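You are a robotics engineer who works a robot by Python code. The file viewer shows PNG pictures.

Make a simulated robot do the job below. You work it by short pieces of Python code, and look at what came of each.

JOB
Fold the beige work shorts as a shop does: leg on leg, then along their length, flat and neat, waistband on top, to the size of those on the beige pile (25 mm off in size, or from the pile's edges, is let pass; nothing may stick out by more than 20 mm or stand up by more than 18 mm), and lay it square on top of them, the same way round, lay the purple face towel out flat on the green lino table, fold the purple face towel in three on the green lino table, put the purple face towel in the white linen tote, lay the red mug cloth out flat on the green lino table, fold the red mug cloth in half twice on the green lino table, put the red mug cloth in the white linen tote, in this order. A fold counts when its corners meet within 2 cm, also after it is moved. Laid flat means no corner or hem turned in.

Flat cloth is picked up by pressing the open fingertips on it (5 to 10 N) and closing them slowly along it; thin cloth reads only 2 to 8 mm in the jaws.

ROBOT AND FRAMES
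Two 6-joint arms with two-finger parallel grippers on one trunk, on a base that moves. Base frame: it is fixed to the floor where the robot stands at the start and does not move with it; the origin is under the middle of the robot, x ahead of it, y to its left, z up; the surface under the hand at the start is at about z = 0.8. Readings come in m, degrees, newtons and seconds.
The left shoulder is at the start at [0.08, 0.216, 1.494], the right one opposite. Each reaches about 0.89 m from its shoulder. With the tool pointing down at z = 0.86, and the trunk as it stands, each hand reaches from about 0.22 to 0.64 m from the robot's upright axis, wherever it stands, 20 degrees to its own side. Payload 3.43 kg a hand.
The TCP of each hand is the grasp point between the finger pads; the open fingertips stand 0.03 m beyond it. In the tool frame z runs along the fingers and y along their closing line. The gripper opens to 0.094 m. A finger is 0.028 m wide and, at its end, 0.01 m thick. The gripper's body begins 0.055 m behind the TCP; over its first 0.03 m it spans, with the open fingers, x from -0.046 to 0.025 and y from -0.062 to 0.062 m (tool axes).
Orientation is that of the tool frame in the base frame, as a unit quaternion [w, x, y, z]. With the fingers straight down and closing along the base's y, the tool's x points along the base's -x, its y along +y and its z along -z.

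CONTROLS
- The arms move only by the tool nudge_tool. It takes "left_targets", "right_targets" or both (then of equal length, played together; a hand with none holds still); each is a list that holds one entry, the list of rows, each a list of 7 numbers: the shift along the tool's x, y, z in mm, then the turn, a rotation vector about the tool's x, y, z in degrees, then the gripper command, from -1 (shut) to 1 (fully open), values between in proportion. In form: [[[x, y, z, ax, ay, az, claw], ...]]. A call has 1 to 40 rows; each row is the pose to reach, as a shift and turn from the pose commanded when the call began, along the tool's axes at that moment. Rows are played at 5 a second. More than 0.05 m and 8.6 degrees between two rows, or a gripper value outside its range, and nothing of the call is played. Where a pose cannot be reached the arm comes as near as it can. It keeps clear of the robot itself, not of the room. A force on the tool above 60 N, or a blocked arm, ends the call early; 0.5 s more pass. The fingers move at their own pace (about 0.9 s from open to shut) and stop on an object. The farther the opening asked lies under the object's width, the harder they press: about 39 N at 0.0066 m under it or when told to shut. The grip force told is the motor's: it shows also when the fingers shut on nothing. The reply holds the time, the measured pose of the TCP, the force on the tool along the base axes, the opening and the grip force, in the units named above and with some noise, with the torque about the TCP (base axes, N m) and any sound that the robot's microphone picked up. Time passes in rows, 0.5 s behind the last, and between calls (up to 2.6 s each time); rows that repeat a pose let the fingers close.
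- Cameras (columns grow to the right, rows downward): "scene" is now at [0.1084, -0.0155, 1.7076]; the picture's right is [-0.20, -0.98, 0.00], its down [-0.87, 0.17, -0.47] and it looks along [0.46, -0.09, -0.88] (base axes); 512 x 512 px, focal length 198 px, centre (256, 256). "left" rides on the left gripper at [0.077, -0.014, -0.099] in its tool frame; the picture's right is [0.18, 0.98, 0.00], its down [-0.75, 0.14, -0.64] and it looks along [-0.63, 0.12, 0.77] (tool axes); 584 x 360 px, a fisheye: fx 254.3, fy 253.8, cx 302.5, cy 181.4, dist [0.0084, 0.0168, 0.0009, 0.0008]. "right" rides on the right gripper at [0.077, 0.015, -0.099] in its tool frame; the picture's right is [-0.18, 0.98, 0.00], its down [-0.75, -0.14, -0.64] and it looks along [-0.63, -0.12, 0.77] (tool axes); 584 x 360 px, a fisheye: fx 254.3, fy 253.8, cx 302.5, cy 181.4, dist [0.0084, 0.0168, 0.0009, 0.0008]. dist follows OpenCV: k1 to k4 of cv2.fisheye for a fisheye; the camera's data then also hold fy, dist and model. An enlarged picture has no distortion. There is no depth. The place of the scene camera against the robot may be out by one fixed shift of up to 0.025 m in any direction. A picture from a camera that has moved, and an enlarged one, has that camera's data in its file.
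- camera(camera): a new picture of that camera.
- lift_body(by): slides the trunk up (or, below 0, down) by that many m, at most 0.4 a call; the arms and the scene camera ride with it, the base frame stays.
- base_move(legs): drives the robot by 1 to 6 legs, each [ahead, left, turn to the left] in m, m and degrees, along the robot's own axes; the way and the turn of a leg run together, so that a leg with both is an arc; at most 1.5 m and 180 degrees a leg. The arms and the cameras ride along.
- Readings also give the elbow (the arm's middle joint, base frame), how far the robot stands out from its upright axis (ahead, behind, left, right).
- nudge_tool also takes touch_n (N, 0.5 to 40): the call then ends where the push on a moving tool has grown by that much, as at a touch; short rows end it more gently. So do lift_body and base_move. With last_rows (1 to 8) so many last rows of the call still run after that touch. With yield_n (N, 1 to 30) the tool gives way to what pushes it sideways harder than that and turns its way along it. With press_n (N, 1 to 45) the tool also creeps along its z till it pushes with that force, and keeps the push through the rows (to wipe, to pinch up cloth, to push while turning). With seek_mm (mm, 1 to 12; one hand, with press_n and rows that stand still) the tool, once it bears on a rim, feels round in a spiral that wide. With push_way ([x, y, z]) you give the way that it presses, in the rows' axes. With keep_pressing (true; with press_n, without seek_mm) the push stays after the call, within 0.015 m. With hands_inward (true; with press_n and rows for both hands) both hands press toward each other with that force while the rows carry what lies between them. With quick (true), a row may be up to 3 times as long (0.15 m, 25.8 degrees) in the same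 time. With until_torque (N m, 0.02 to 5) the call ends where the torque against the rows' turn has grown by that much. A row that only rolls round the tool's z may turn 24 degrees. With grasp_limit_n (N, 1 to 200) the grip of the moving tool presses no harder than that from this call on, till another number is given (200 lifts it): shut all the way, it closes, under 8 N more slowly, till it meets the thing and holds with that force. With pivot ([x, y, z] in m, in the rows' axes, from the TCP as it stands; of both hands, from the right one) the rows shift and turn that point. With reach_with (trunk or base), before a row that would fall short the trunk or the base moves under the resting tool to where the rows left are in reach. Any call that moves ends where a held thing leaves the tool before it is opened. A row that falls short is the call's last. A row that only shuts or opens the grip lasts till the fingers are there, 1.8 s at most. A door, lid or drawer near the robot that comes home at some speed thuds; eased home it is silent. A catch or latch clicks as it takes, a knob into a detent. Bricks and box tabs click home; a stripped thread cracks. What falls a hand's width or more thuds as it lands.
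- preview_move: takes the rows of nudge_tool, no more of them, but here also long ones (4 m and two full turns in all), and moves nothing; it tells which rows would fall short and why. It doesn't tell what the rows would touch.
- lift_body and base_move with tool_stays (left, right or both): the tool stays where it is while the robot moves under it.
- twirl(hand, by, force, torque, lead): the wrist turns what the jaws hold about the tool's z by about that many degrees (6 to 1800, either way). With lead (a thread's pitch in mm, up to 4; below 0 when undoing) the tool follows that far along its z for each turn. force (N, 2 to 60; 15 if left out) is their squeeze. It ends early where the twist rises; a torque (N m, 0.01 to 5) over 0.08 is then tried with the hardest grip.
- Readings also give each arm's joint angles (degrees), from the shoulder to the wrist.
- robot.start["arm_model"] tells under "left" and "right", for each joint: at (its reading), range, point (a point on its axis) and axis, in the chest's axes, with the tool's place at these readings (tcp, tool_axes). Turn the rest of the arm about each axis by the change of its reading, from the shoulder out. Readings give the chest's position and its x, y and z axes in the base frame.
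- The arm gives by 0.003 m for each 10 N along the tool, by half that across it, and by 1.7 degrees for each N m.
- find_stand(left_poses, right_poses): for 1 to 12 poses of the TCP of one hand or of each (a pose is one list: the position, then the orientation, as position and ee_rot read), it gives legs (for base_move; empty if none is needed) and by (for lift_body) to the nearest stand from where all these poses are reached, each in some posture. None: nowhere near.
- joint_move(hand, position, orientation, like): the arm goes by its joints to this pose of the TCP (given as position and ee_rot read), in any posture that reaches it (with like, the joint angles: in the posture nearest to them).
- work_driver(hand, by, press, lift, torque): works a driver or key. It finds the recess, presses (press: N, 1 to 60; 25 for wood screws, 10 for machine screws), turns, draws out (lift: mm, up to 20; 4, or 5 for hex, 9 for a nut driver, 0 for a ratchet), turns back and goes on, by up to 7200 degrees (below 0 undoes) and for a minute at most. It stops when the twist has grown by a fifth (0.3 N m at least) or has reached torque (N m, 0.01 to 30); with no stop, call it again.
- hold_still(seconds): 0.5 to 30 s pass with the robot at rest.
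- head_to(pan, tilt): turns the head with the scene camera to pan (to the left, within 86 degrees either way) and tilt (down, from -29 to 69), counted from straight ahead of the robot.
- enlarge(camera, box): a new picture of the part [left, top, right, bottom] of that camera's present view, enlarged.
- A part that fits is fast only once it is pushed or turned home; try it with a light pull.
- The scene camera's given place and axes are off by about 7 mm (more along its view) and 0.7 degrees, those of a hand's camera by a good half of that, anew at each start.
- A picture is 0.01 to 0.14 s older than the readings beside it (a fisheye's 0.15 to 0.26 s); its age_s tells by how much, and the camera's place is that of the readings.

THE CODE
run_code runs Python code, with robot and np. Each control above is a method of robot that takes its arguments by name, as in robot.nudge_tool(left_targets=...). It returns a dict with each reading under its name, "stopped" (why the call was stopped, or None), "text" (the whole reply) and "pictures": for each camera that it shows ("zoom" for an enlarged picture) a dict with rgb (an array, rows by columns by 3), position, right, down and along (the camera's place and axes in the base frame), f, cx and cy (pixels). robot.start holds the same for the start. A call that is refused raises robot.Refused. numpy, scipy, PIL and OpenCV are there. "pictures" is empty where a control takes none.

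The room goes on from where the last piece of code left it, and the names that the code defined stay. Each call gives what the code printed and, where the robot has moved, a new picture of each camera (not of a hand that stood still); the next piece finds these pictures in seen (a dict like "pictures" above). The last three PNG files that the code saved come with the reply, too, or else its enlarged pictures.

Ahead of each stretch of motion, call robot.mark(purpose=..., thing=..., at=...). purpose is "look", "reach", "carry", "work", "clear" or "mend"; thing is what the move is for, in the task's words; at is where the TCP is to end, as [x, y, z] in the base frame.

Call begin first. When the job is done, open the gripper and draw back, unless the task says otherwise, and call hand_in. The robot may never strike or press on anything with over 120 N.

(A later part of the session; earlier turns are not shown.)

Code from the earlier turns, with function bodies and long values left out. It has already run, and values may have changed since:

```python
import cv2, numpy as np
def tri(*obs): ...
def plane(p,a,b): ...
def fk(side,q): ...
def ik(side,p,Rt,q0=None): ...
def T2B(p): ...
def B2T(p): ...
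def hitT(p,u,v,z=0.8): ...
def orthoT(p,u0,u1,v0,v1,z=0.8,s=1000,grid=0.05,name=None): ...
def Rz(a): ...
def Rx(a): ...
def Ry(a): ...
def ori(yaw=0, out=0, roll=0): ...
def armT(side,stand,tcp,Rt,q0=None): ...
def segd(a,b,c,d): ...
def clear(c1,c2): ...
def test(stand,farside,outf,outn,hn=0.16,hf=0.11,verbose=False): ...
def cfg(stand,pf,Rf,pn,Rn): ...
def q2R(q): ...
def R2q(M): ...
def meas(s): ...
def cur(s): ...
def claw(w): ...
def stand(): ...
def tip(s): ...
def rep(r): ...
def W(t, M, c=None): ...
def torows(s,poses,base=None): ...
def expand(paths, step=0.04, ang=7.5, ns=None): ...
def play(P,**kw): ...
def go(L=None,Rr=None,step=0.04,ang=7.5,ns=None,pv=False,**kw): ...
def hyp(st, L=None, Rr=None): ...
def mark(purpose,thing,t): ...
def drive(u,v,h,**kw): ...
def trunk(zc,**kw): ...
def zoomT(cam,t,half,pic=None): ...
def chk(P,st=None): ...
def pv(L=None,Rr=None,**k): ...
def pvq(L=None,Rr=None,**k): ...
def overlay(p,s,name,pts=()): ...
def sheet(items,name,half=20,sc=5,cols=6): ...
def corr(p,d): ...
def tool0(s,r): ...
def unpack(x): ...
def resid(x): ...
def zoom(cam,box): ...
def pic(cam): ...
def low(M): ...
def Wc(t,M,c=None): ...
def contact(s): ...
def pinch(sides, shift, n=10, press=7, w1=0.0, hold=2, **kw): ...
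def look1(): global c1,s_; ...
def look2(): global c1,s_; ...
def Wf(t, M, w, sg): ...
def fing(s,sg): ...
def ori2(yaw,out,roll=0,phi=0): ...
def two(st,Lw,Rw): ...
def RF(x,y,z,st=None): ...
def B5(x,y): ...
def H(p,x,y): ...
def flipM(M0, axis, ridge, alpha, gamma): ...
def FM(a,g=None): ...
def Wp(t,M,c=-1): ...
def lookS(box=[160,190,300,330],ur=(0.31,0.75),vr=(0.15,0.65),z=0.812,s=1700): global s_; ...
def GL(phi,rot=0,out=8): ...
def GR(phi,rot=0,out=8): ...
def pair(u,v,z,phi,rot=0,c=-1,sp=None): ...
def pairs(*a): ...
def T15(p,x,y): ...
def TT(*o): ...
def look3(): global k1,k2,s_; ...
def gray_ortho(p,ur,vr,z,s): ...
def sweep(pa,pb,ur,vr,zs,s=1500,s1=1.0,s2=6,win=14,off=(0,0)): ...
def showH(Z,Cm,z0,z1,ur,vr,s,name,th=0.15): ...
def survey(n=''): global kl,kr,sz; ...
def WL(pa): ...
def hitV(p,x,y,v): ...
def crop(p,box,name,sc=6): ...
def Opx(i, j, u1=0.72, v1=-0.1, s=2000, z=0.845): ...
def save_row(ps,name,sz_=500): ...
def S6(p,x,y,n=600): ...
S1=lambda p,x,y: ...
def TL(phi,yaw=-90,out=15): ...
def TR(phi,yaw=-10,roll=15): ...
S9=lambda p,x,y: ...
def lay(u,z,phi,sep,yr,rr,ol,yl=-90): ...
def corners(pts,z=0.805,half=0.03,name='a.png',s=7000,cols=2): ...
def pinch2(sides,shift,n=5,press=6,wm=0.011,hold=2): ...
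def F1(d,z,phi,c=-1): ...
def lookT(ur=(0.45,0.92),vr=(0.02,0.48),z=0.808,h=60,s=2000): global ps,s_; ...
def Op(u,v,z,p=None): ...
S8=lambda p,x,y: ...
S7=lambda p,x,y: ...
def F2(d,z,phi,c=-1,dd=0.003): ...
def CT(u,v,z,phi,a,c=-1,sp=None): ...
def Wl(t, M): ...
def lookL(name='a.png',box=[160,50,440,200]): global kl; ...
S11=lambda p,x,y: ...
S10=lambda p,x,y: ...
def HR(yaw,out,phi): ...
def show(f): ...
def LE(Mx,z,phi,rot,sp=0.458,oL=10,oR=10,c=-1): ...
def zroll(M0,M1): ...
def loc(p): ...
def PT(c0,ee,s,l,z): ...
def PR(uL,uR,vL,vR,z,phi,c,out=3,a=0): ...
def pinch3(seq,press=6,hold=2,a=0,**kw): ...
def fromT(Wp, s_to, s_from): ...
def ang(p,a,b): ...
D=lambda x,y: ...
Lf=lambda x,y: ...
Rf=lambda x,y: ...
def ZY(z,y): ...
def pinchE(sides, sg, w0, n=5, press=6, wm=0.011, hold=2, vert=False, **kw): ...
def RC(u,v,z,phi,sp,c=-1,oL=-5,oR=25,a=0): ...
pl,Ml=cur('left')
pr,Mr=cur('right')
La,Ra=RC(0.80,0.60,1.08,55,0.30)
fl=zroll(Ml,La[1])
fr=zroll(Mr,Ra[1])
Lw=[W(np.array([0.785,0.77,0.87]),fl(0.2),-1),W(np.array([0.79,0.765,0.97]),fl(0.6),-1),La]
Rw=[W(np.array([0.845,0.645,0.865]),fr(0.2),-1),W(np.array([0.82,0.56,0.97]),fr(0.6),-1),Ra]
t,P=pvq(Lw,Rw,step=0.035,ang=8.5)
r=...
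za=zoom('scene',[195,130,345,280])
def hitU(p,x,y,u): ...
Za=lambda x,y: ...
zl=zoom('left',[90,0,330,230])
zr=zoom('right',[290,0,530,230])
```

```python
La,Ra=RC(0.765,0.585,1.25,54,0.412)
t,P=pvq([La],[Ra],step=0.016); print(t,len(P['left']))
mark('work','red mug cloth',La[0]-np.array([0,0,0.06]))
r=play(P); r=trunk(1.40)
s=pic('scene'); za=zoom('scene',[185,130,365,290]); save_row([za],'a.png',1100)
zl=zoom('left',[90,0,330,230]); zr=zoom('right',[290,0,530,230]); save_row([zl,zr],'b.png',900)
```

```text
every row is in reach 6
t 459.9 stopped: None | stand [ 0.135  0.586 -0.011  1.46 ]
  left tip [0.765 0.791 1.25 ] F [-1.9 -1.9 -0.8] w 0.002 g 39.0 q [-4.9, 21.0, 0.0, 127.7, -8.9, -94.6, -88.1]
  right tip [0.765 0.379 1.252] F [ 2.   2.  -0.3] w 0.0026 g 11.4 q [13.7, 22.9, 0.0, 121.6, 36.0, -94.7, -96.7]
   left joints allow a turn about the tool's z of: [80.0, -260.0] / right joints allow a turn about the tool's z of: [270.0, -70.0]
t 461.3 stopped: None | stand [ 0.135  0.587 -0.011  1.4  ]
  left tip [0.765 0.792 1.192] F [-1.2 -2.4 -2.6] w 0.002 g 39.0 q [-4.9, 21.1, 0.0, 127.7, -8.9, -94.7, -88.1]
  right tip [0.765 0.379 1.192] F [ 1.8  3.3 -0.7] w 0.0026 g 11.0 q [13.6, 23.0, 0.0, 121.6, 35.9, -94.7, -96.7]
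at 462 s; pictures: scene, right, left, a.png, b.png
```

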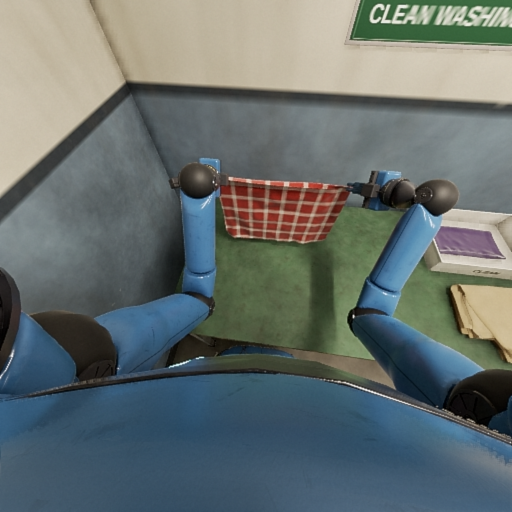

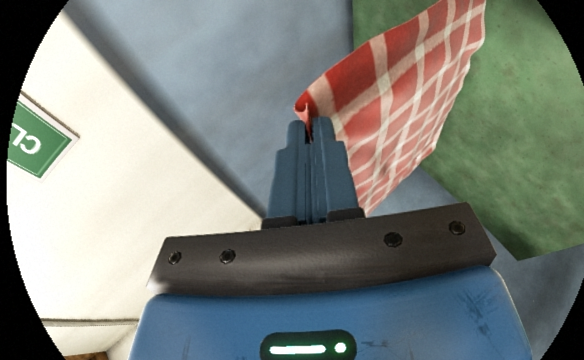

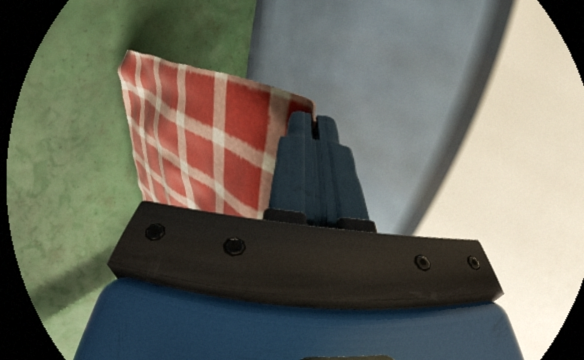

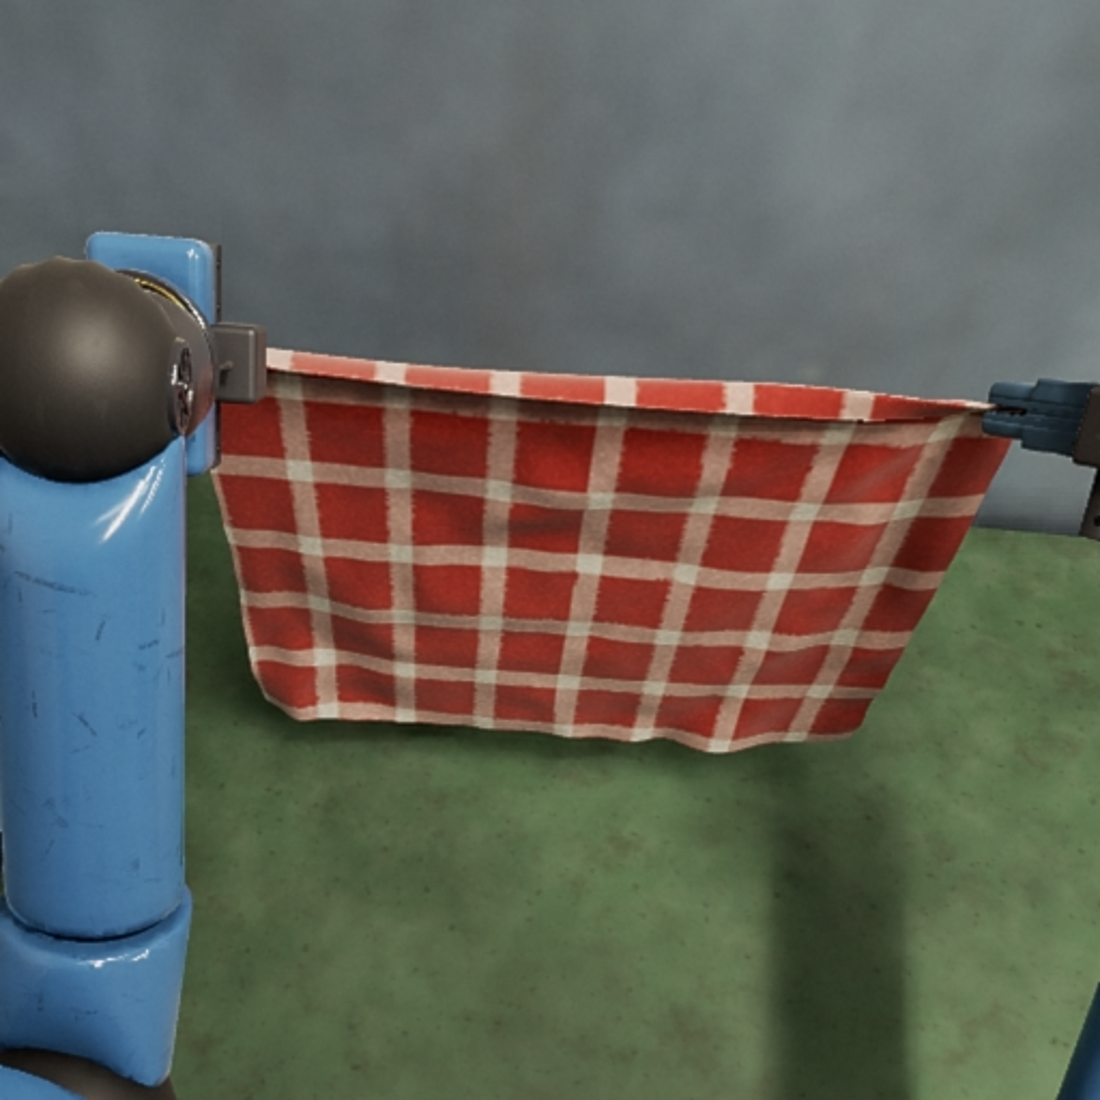

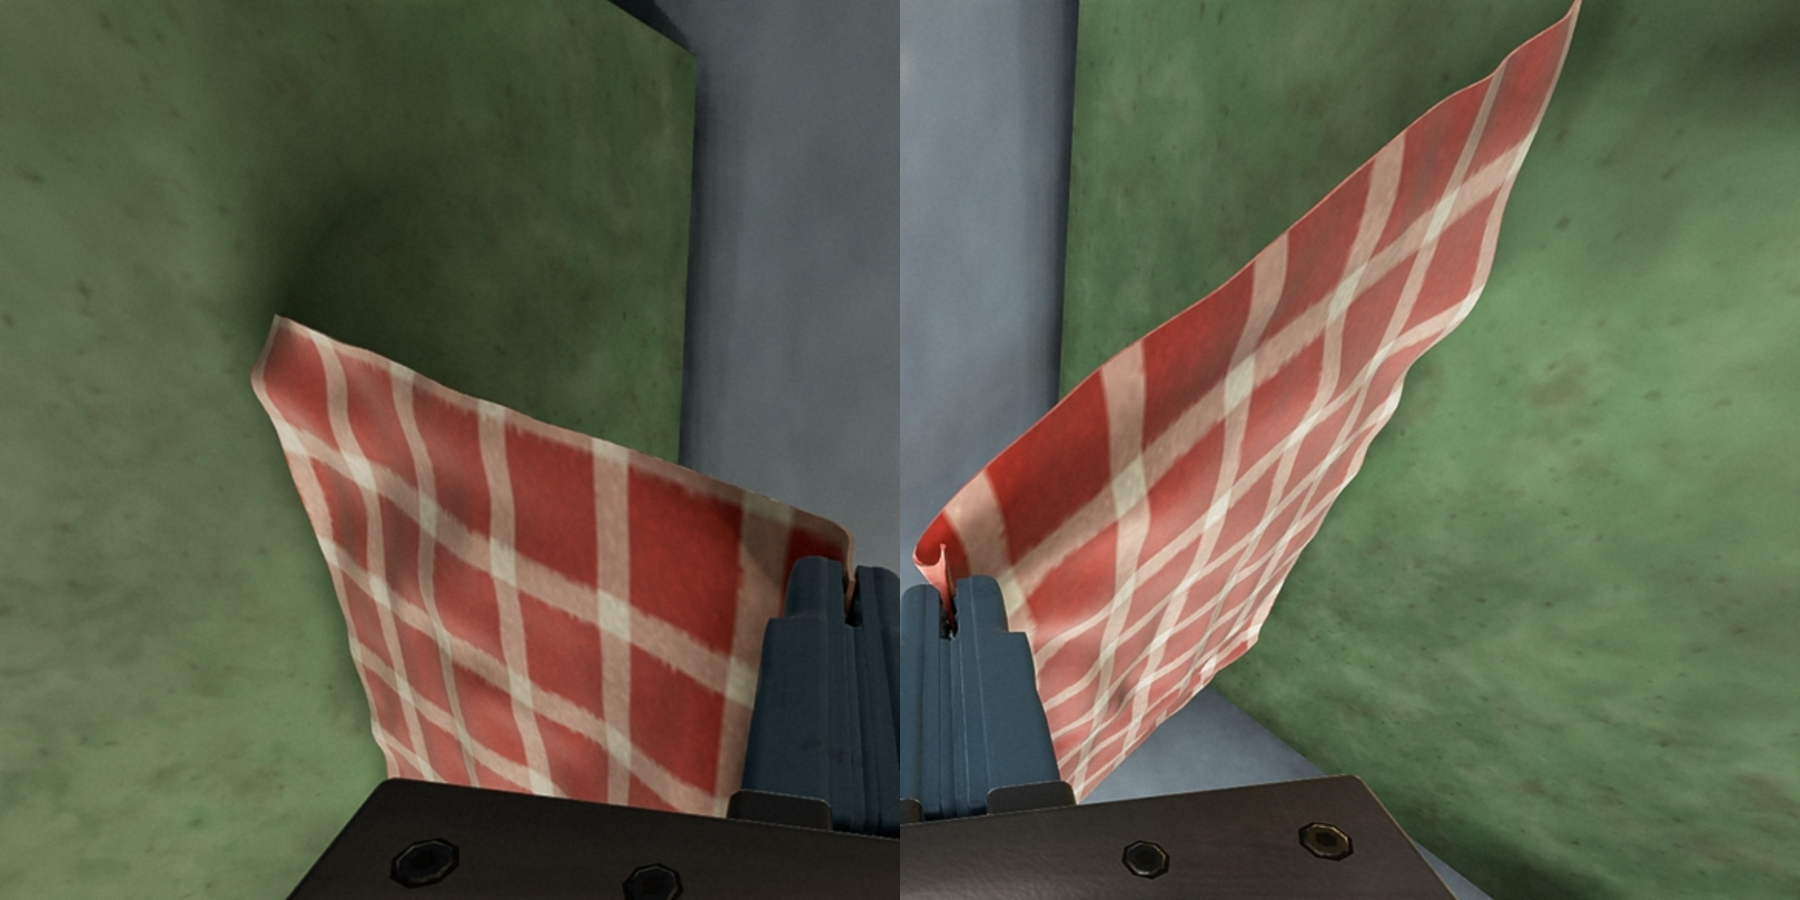

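```python
print(TT(S6(za,265,695,1100),S6(zl,275,316,900)), hitU(*S6(za,560,735,1100),0.775))
wp=[(0.757,1.138,50,25),(0.715,1.108,45,25),(0.62,1.015,32,23),(0.52,0.915,22,20),(0.447,0.84,15,17),(0.415,0.811,12,15)]
ws=[RC(u,0.585,z,phi,0.415,oR=o) for u,z,phi,o in wp]
t,P=pvq([w_[0] for w_ in ws],[w_[1] for w_ in ws],step=0.03); print(t,len(P['left']))
if t.startswith('every'):
    mark('work','red mug cloth',ws[-1][0][0])
    r=play(P)
    zl=zoom('left',[230,20,480,200]); zr=zoom('right',[130,20,380,200]); save_row([zl,zr],'b.png',900)
    lookT((0.34,0.82),(0.30,0.86),0.802,75,1900)
```

```text
(array([0.784, 0.804, 0.86 ]), [[-0.0, -0.0], [-0.0, -0.1]]) [0.775 0.574 0.856]
right hand would fall short: row 18, 19, 20 (row 18: the arm would meet the robot's body; short by 0.011 m and 1.0 degrees; no clear posture reaches the last pose from he 20
at 462 s; pictures: scene
```

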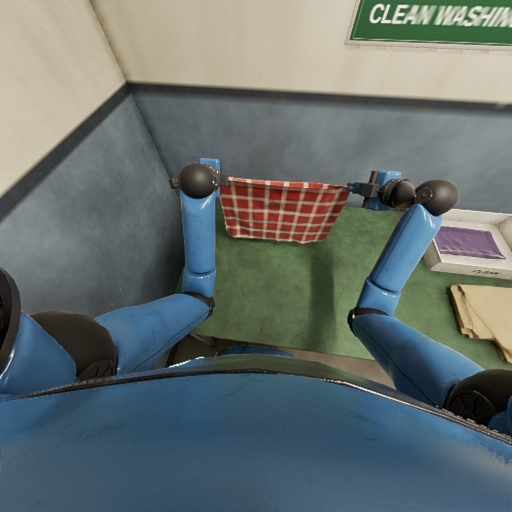

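```python
wp=[(0.762,1.138,50,23),(0.72,1.108,45,20),(0.627,1.015,32,14),(0.528,0.915,21,8),(0.455,0.84,14,4),(0.424,0.810,10,3)]
ws=[RC(u,0.585,z,phi,0.415,oL=-2,oR=o) for u,z,phi,o in wp]
t,P=pvq([w_[0] for w_ in ws],[w_[1] for w_ in ws],step=0.03); print(t,len(P['left']))
t2,_=pvq([RC(0.385,0.585,0.808,3,0.415,oL=0,oR=2)[0]],[RC(0.385,0.585,0.808,3,0.415,oL=0,oR=2)[1]],step=0.04); print(t2)
if t.startswith('every'):
    mark('work','red mug cloth',ws[-1][0][0])
    r=play(P)
    zl=zoom('left',[230,20,480,200]); zr=zoom('right',[130,20,380,200]); save_row([zl,zr],'b.png',900)
    lookT((0.34,0.82),(0.30,0.86),0.802,75,1900)
```

```text
every row is in reach 20
every row is in reach
t 466.4 stopped: None | stand [ 0.134  0.587 -0.011  1.4  ]
  left tip [0.421 0.792 0.812] F [ 1.3 -1.9  1.9] w 0.002 g 39.0 q [-6.0, -30.4, 0.0, 122.5, -3.0, -82.4, -83.7]
  right tip [0.423 0.377 0.81 ] F [1.3 2.3 1.4] w 0.0026 g 11.5 q [2.1, -30.3, 0.0, 121.9, 3.4, -81.4, -92.8]
   left joints allow a turn about the tool's z of: [80.0, -250.0] / right joints allow a turn about the tool's z of: [260.0, -80.0]
at 466 s; pictures: scene, right, left, b.png, a.png
```

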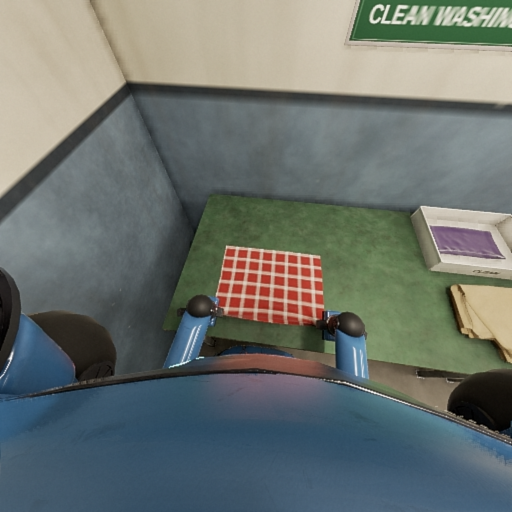

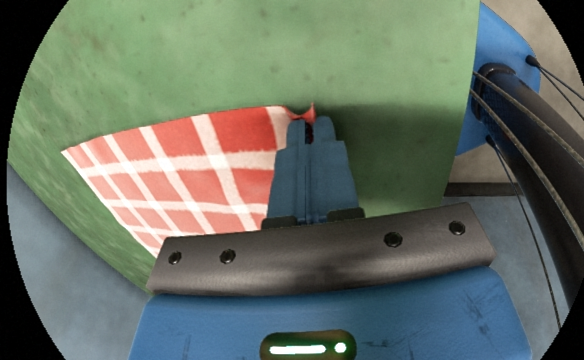

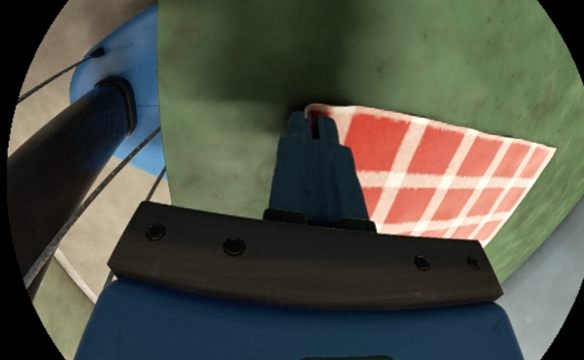

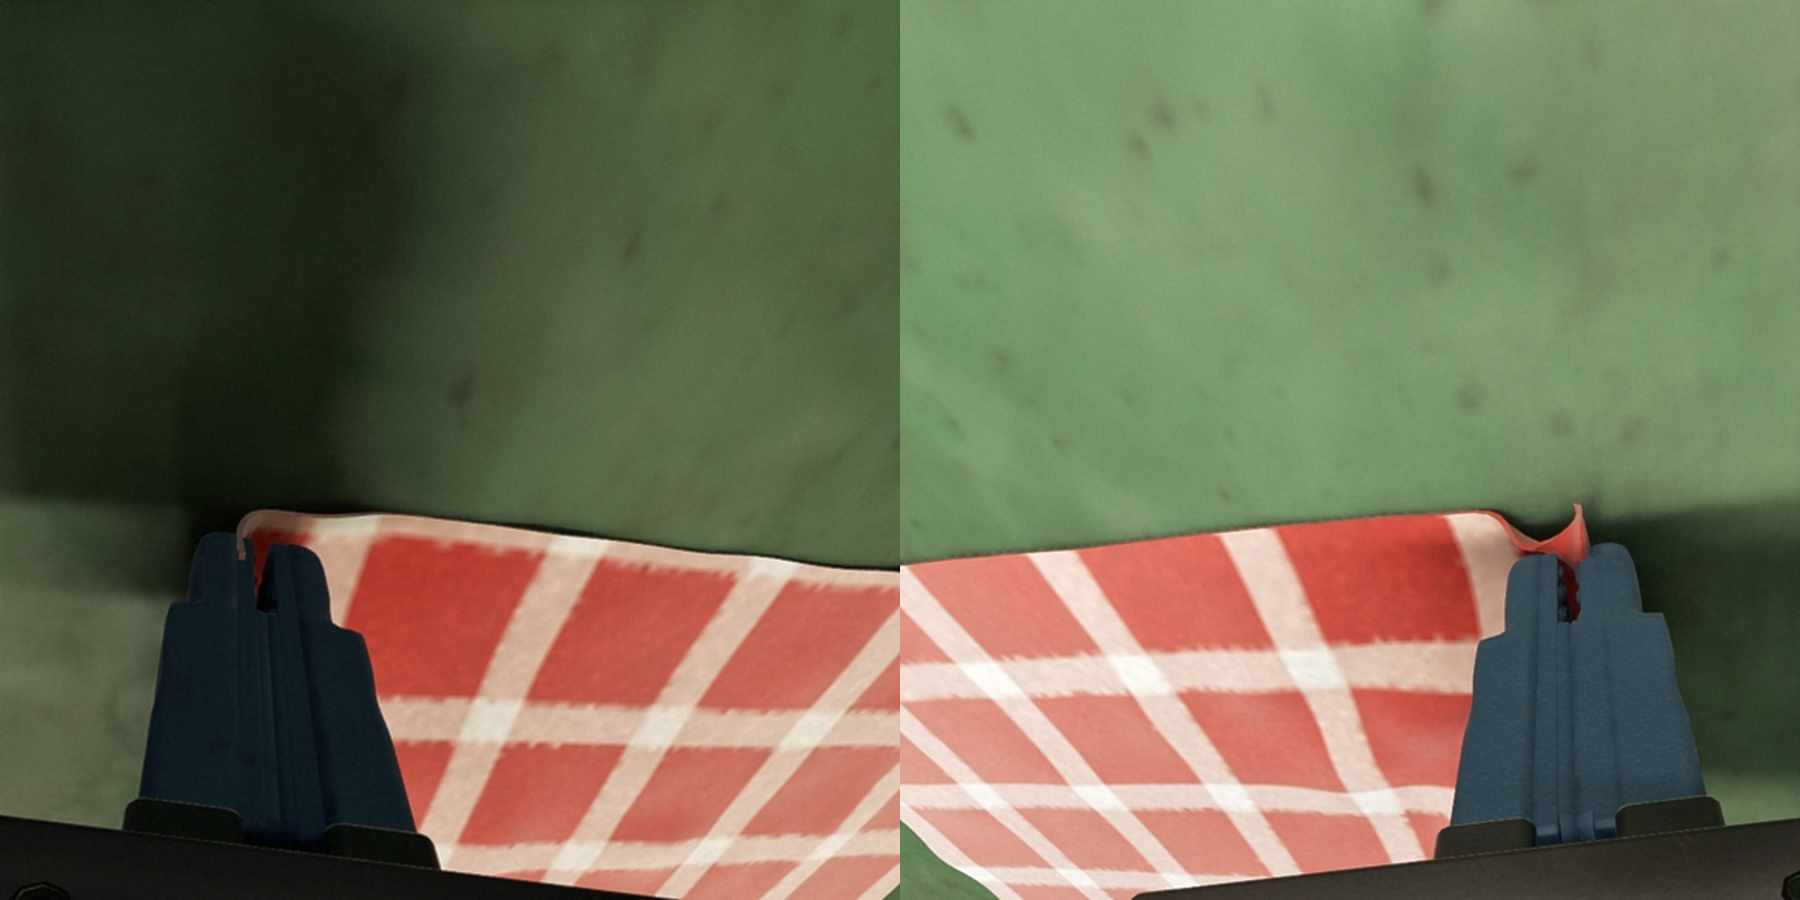

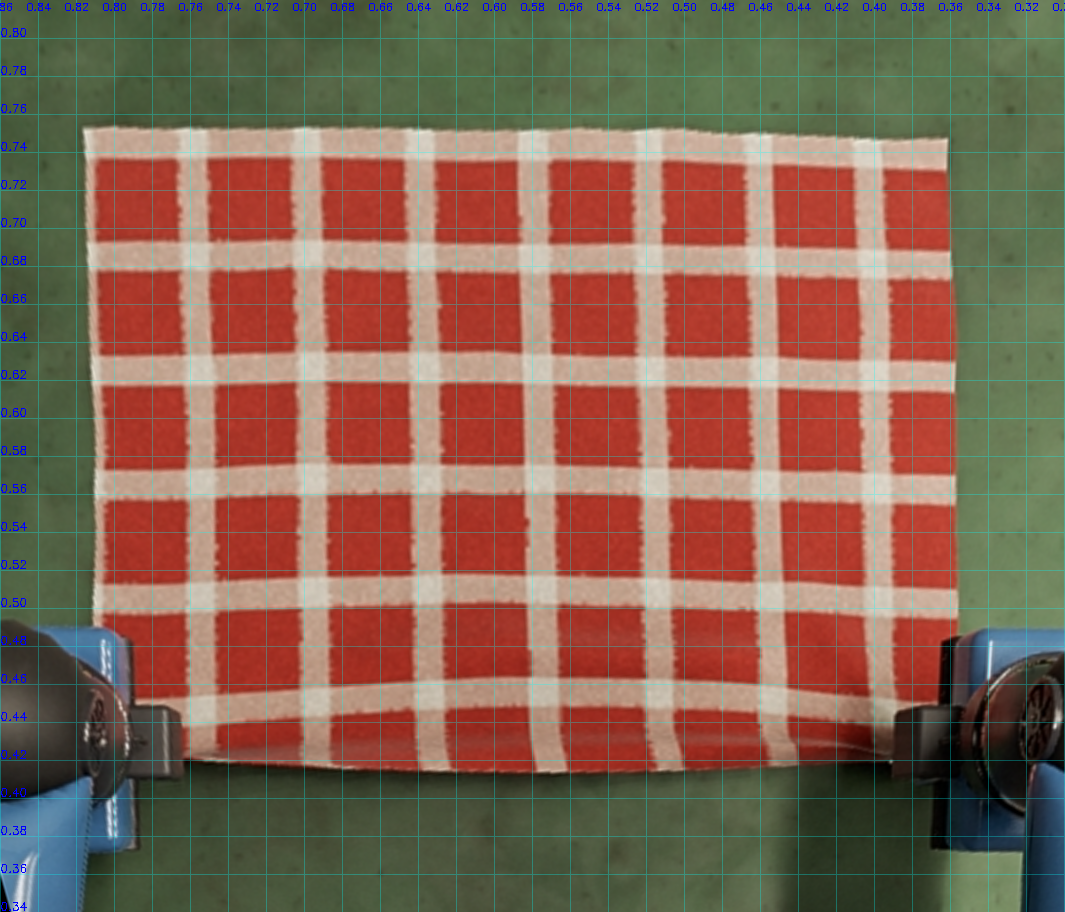

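```python
w=claw(0.028)
ws=[RC(0.410,0.585,0.807,3,0.415,w,0,2),RC(0.410,0.585,0.806,2,0.415,w,0,2),RC(0.380,0.585,0.805,1,0.419,w,0,2),RC(0.382,0.585,0.835,5,0.419,w,0,2)]
t,P=pvq([w_[0] for w_ in ws],[w_[1] for w_ in ws],step=0.03,ns=[2,1,4,1]); print(t,len(P['left']))
if t.startswith('every'):
    mark('clear','red mug cloth',ws[-1][0][0])
    r=play(P)
    zl=zoom('left',[260,30,440,170]); zr=zoom('right',[170,30,350,170]); save_row([zl,zr],'b.png',900)
    lookT((0.34,0.82),(0.30,0.86),0.802,75,1900)
```

```text
every row is in reach 8
t 469.2 stopped: None | stand [ 0.135  0.587 -0.011  1.4  ]
  left tip [0.379 0.794 0.837] F [-0.4 -1.1 -0.6] w 0.0281 g 0.1 q [-2.8, -34.3, 0.0, 129.3, -0.1, -90.3, -87.0]
  right tip [0.381 0.375 0.834] F [ 0.7  0.5 -1. ] w 0.0277 g 0.1 q [1.2, -34.2, 0.0, 128.8, 1.9, -89.7, -91.1]
   left joints allow a turn about the tool's z of: [80.0, -260.0] / right joints allow a turn about the tool's z of: [260.0, -80.0]
at 469 s; pictures: scene, right, left, b.png, a.png
```

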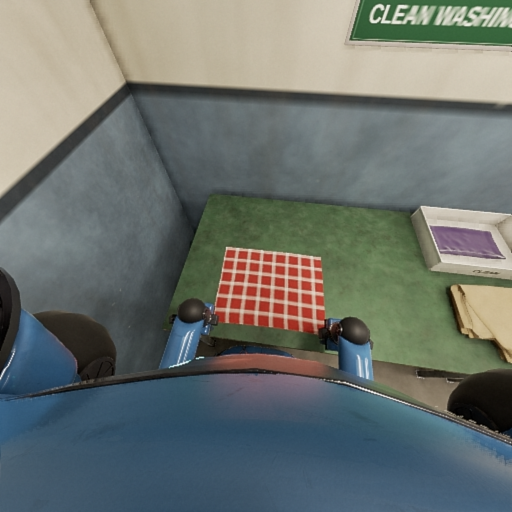

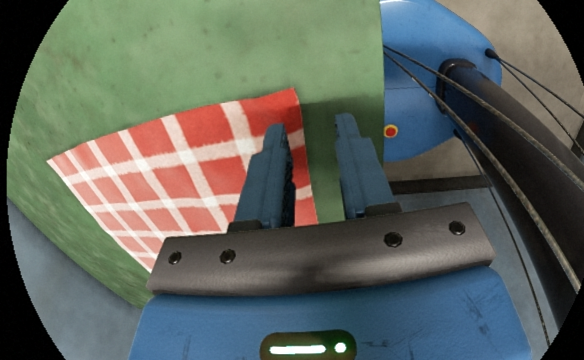

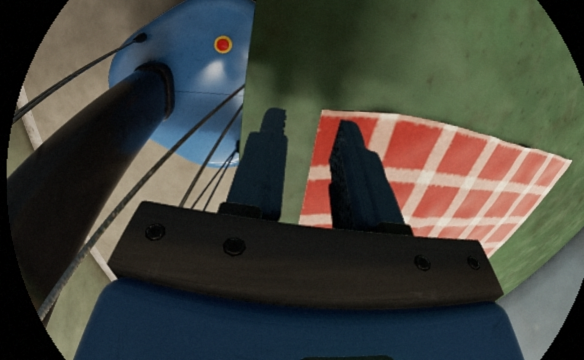

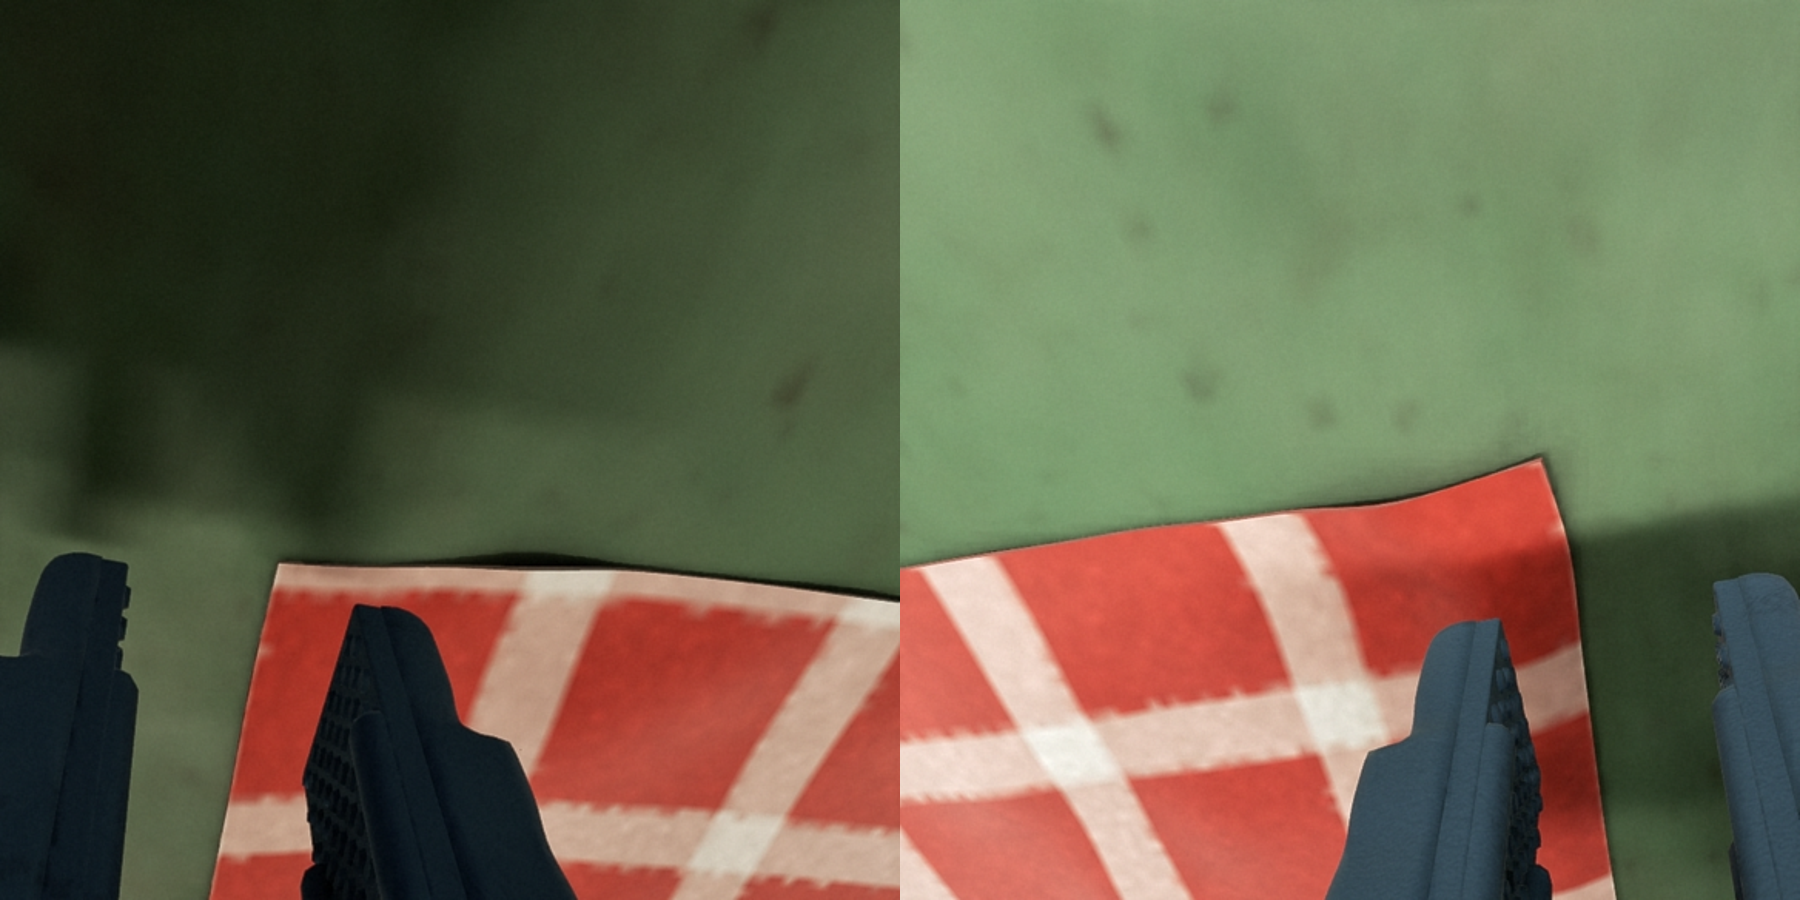

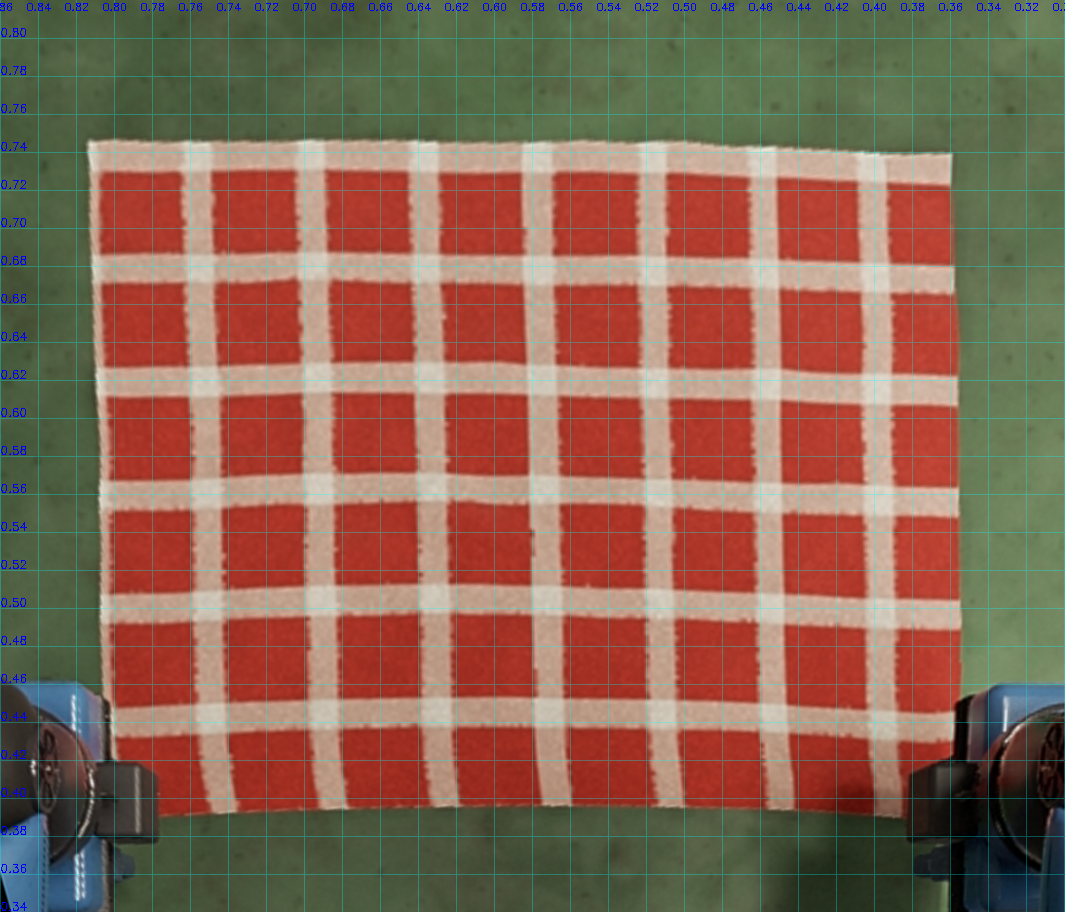

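```python
cB=hitT(*S6(zl,279,564,900),0.802); cA=hitT(*S6(zr,641,459,900),0.802); print(cB,cA)
w=claw(0.032)
ws=[PR(0.43,0.43,0.795,0.375,0.855,4,w,2),PR(0.68,0.675,0.798,0.375,0.85,-1,w),PR(0.733,0.7265,0.798,0.375,0.822,-2,w)]
t,P=pvq([w_[0] for w_ in ws],[w_[1] for w_ in ws],step=0.045); print(t,len(P['left']))
if t.startswith('every'):
    mark('reach','red mug cloth',ws[-1][0][0])
    r=play(P)
    zl=zoom('left',[220,30,400,190]); zr=zoom('right',[220,30,400,190]); save_row([zl,zr],'b.png',900)
    lookT((0.34,0.82),(0.30,0.86),0.802,75,1900)
```

```text
[0.392 0.798 0.802] [0.391 0.354 0.802]
every row is in reach 10
t 472.2 stopped: None | stand [ 0.136  0.587 -0.011  1.4  ]
  left tip [0.731 0.798 0.822] F [-2.4 -1.2  0.5] w 0.032 g 0.0 q [0.8, 29.2, 0.0, 59.5, 2.8, -91.0, -90.9]
  right tip [0.727 0.374 0.821] F [1.3 1.2 0.6] w 0.0317 g 0.0 q [0.8, 27.9, 0.0, 61.4, 2.7, -91.1, -90.7]
   left joints allow a turn about the tool's z of: [80.0, -260.0] / right joints allow a turn about the tool's z of: [260.0, -80.0]
at 472 s; pictures: scene, right, left, b.png, a.png
```

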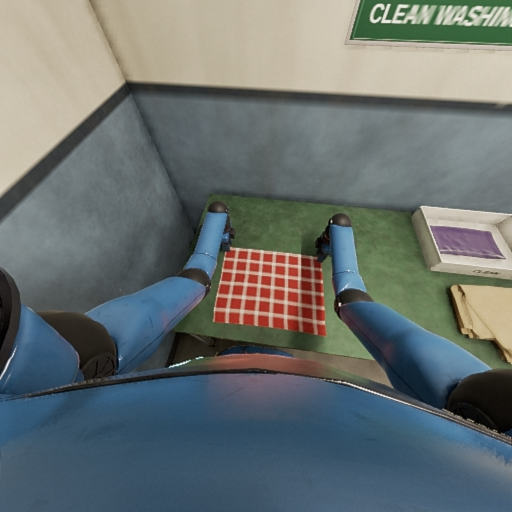

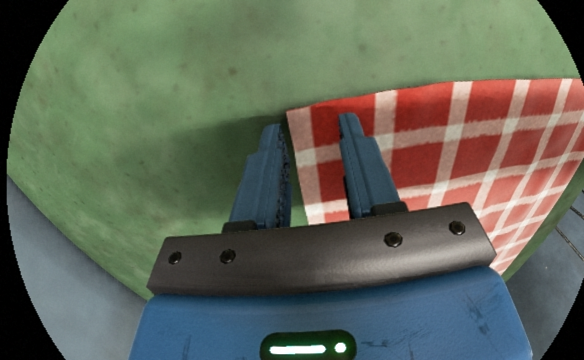

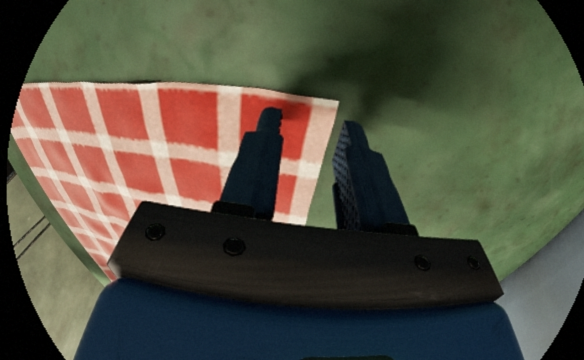

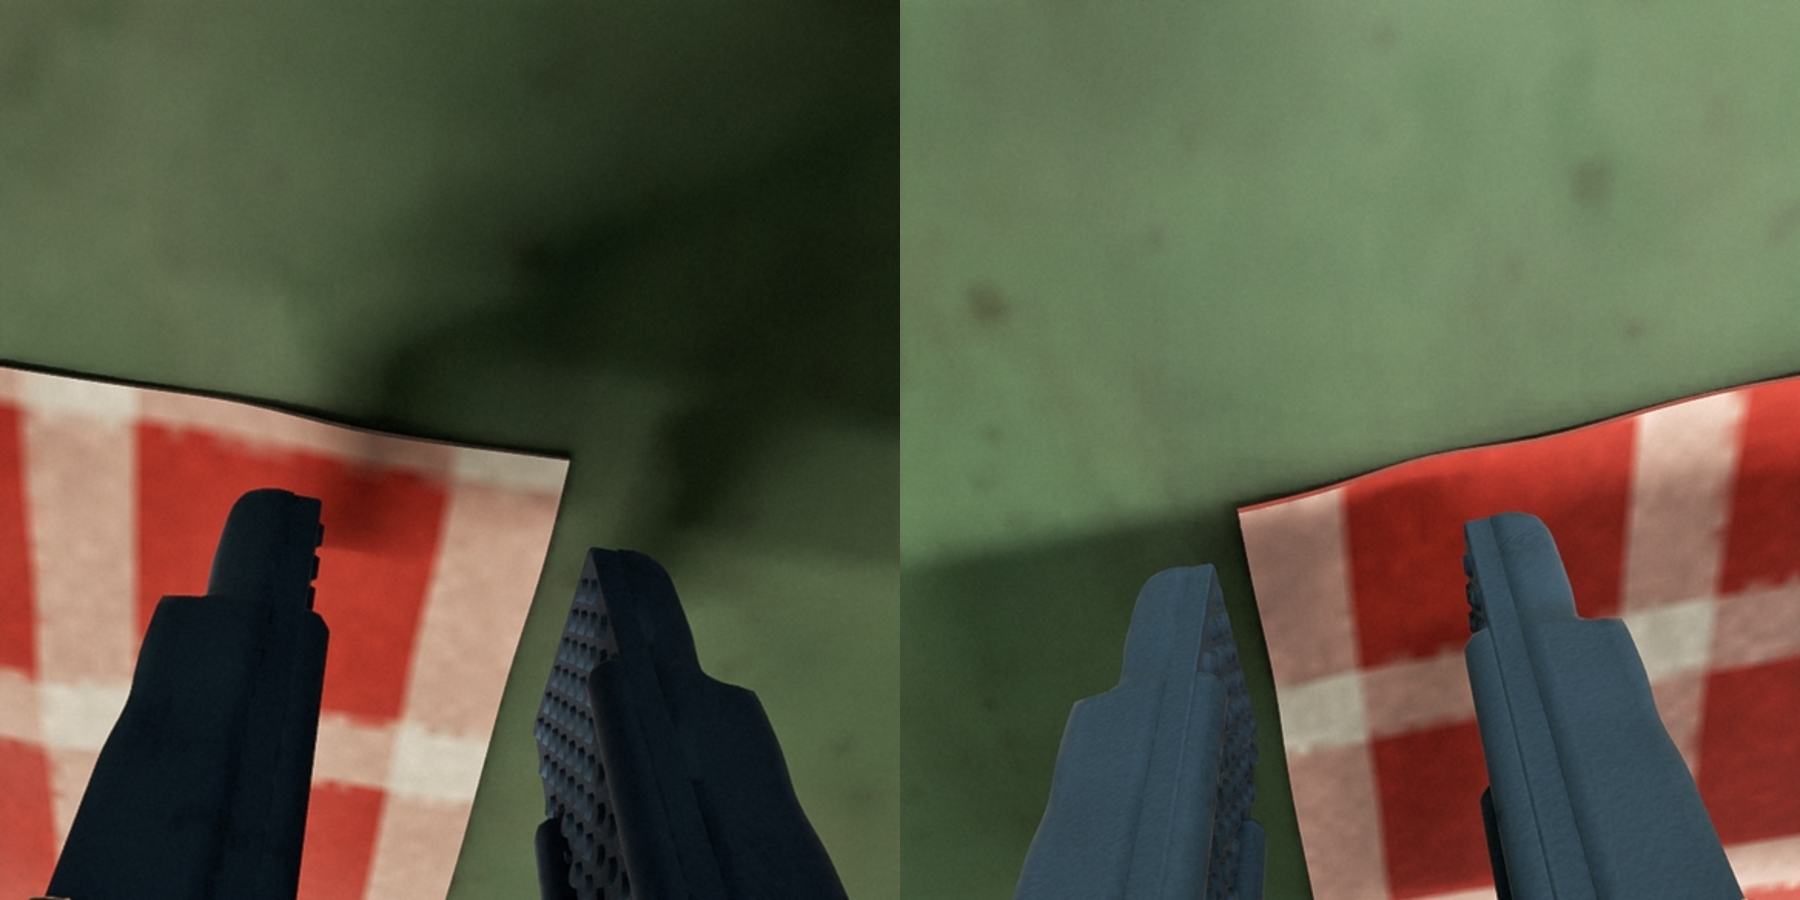

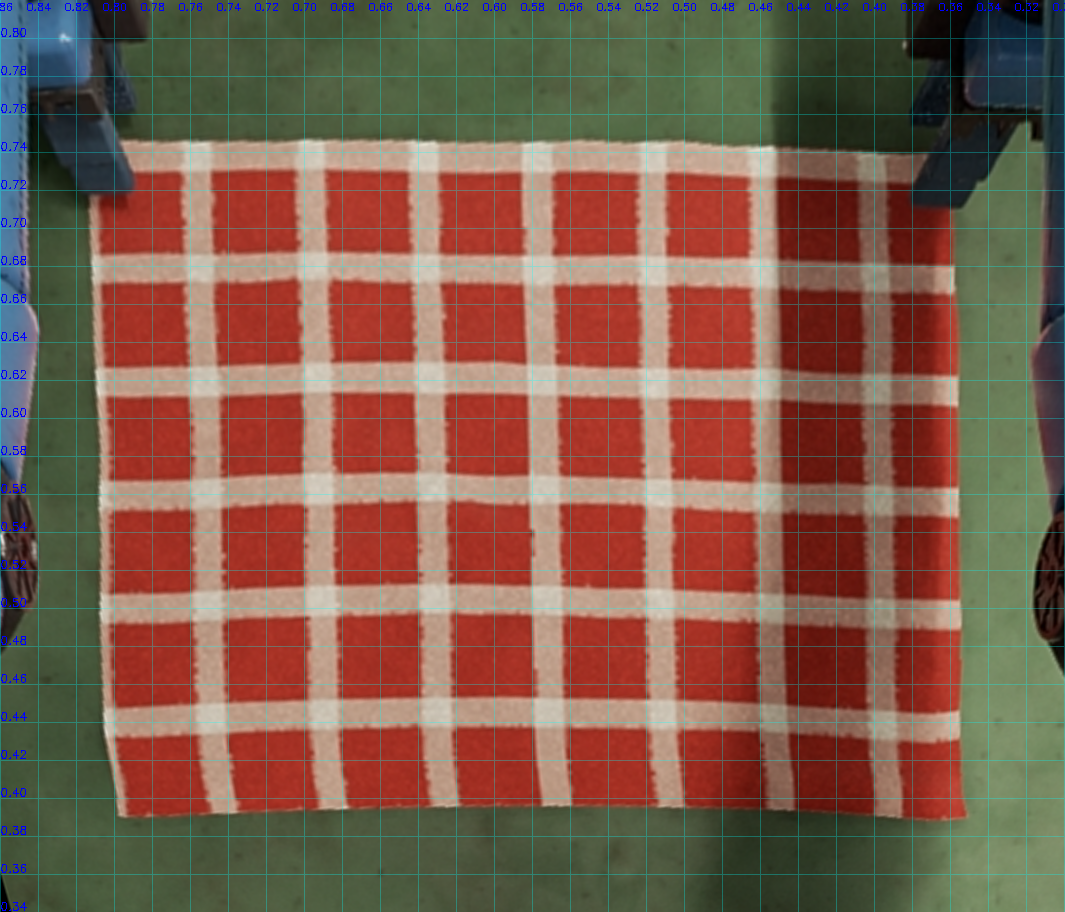

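```python
cD=hitT(*S6(zl,569,461,900),0.802); cC=hitT(*S6(zr,338,511,900),0.802); print(cD,cC)
uL=cD[0]-0.012; uR=cC[0]-0.012; vL=cD[1]-0.0155; vR=cC[1]+0.0155
ws=[PR(uL,uR,vL,vR,0.809,-2,w),PR(uL,uR,vL,vR,0.797,-2,w)]
t,P=pvq([w_[0] for w_ in ws],[w_[1] for w_ in ws],ns=[1,3]); print(t)
r=play(P,touch_n=6)
print([fing(s,k) for s in ('left','right') for k in (1,-1)])
if max(tip('left')[2],tip('right')[2])<0.8055:
    mark('work','red mug cloth',cur('left')[0])
    r=pinchE(('left','right'),{'left':-1,'right':1},0.032,n=4)
zl=zoom('left',[240,60,380,180]); zr=zoom('right',[240,60,380,180]); save_row([zl,zr],'b.png',900)
lookT((0.34,0.82),(0.30,0.86),0.802,75,1900)
```

```text
[0.746 0.815 0.802] [0.741 0.363 0.802]
every row is in reach
t 473.9 stopped: stopped in row 4 (right hand): the force on the tool changed by as much as was asked; the commanded pose now lies on the row's line, as far along as the tool got | stand [ 0.135  0.587 -0.011  1.4  ]
  left tip [0.732 0.8   0.802] F [ 0.6 -0.1  0.6] w 0.032 g 0.2 q [1.0, 30.2, 0.0, 54.0, 2.8, -86.6, -91.3]
  right tip [0.729 0.378 0.802] F [0.5 0.9 0.4] w 0.0317 g 0.2 q [0.4, 29.1, 0.0, 55.8, 2.7, -86.9, -90.5]
   left joints allow a turn about the tool's z of: [80.0, -260.0] / right joints allow a turn about the tool's z of: [260.0, -80.0] / stopped in row 4 (right hand): the force on the tool changed by as much as was asked; the commanded pose now lies on the row's line, as far along as the tool got
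[array([0.748, 0.814, 0.8  ]), array([0.716, 0.814, 0.802]), array([0.713, 0.365, 0.802]), array([0.745, 0.365, 0.801])]
t 475.6 stopped: None | stand [ 0.134  0.587 -0.011  1.4  ]
  left tip [0.718 0.8   0.802] F [ 2.3 -1.3  5.4] w 0.0026 g 11.5 q [1.2, 27.1, 0.0, 59.0, 3.1, -88.3, -91.4]
  right tip [0.715 0.378 0.802] F [3.1 0.7 6.6] w 0.002 g 8.2 q [0.5, 26.3, 0.0, 60.4, 2.8, -88.6, -90.5]
   left joints allow a turn about the tool's z of: [80.0, -260.0] / right joints allow a turn about the tool's z of: [260.0, -80.0]
at 476 s; pictures: scene, right, left, b.png, a.png
```

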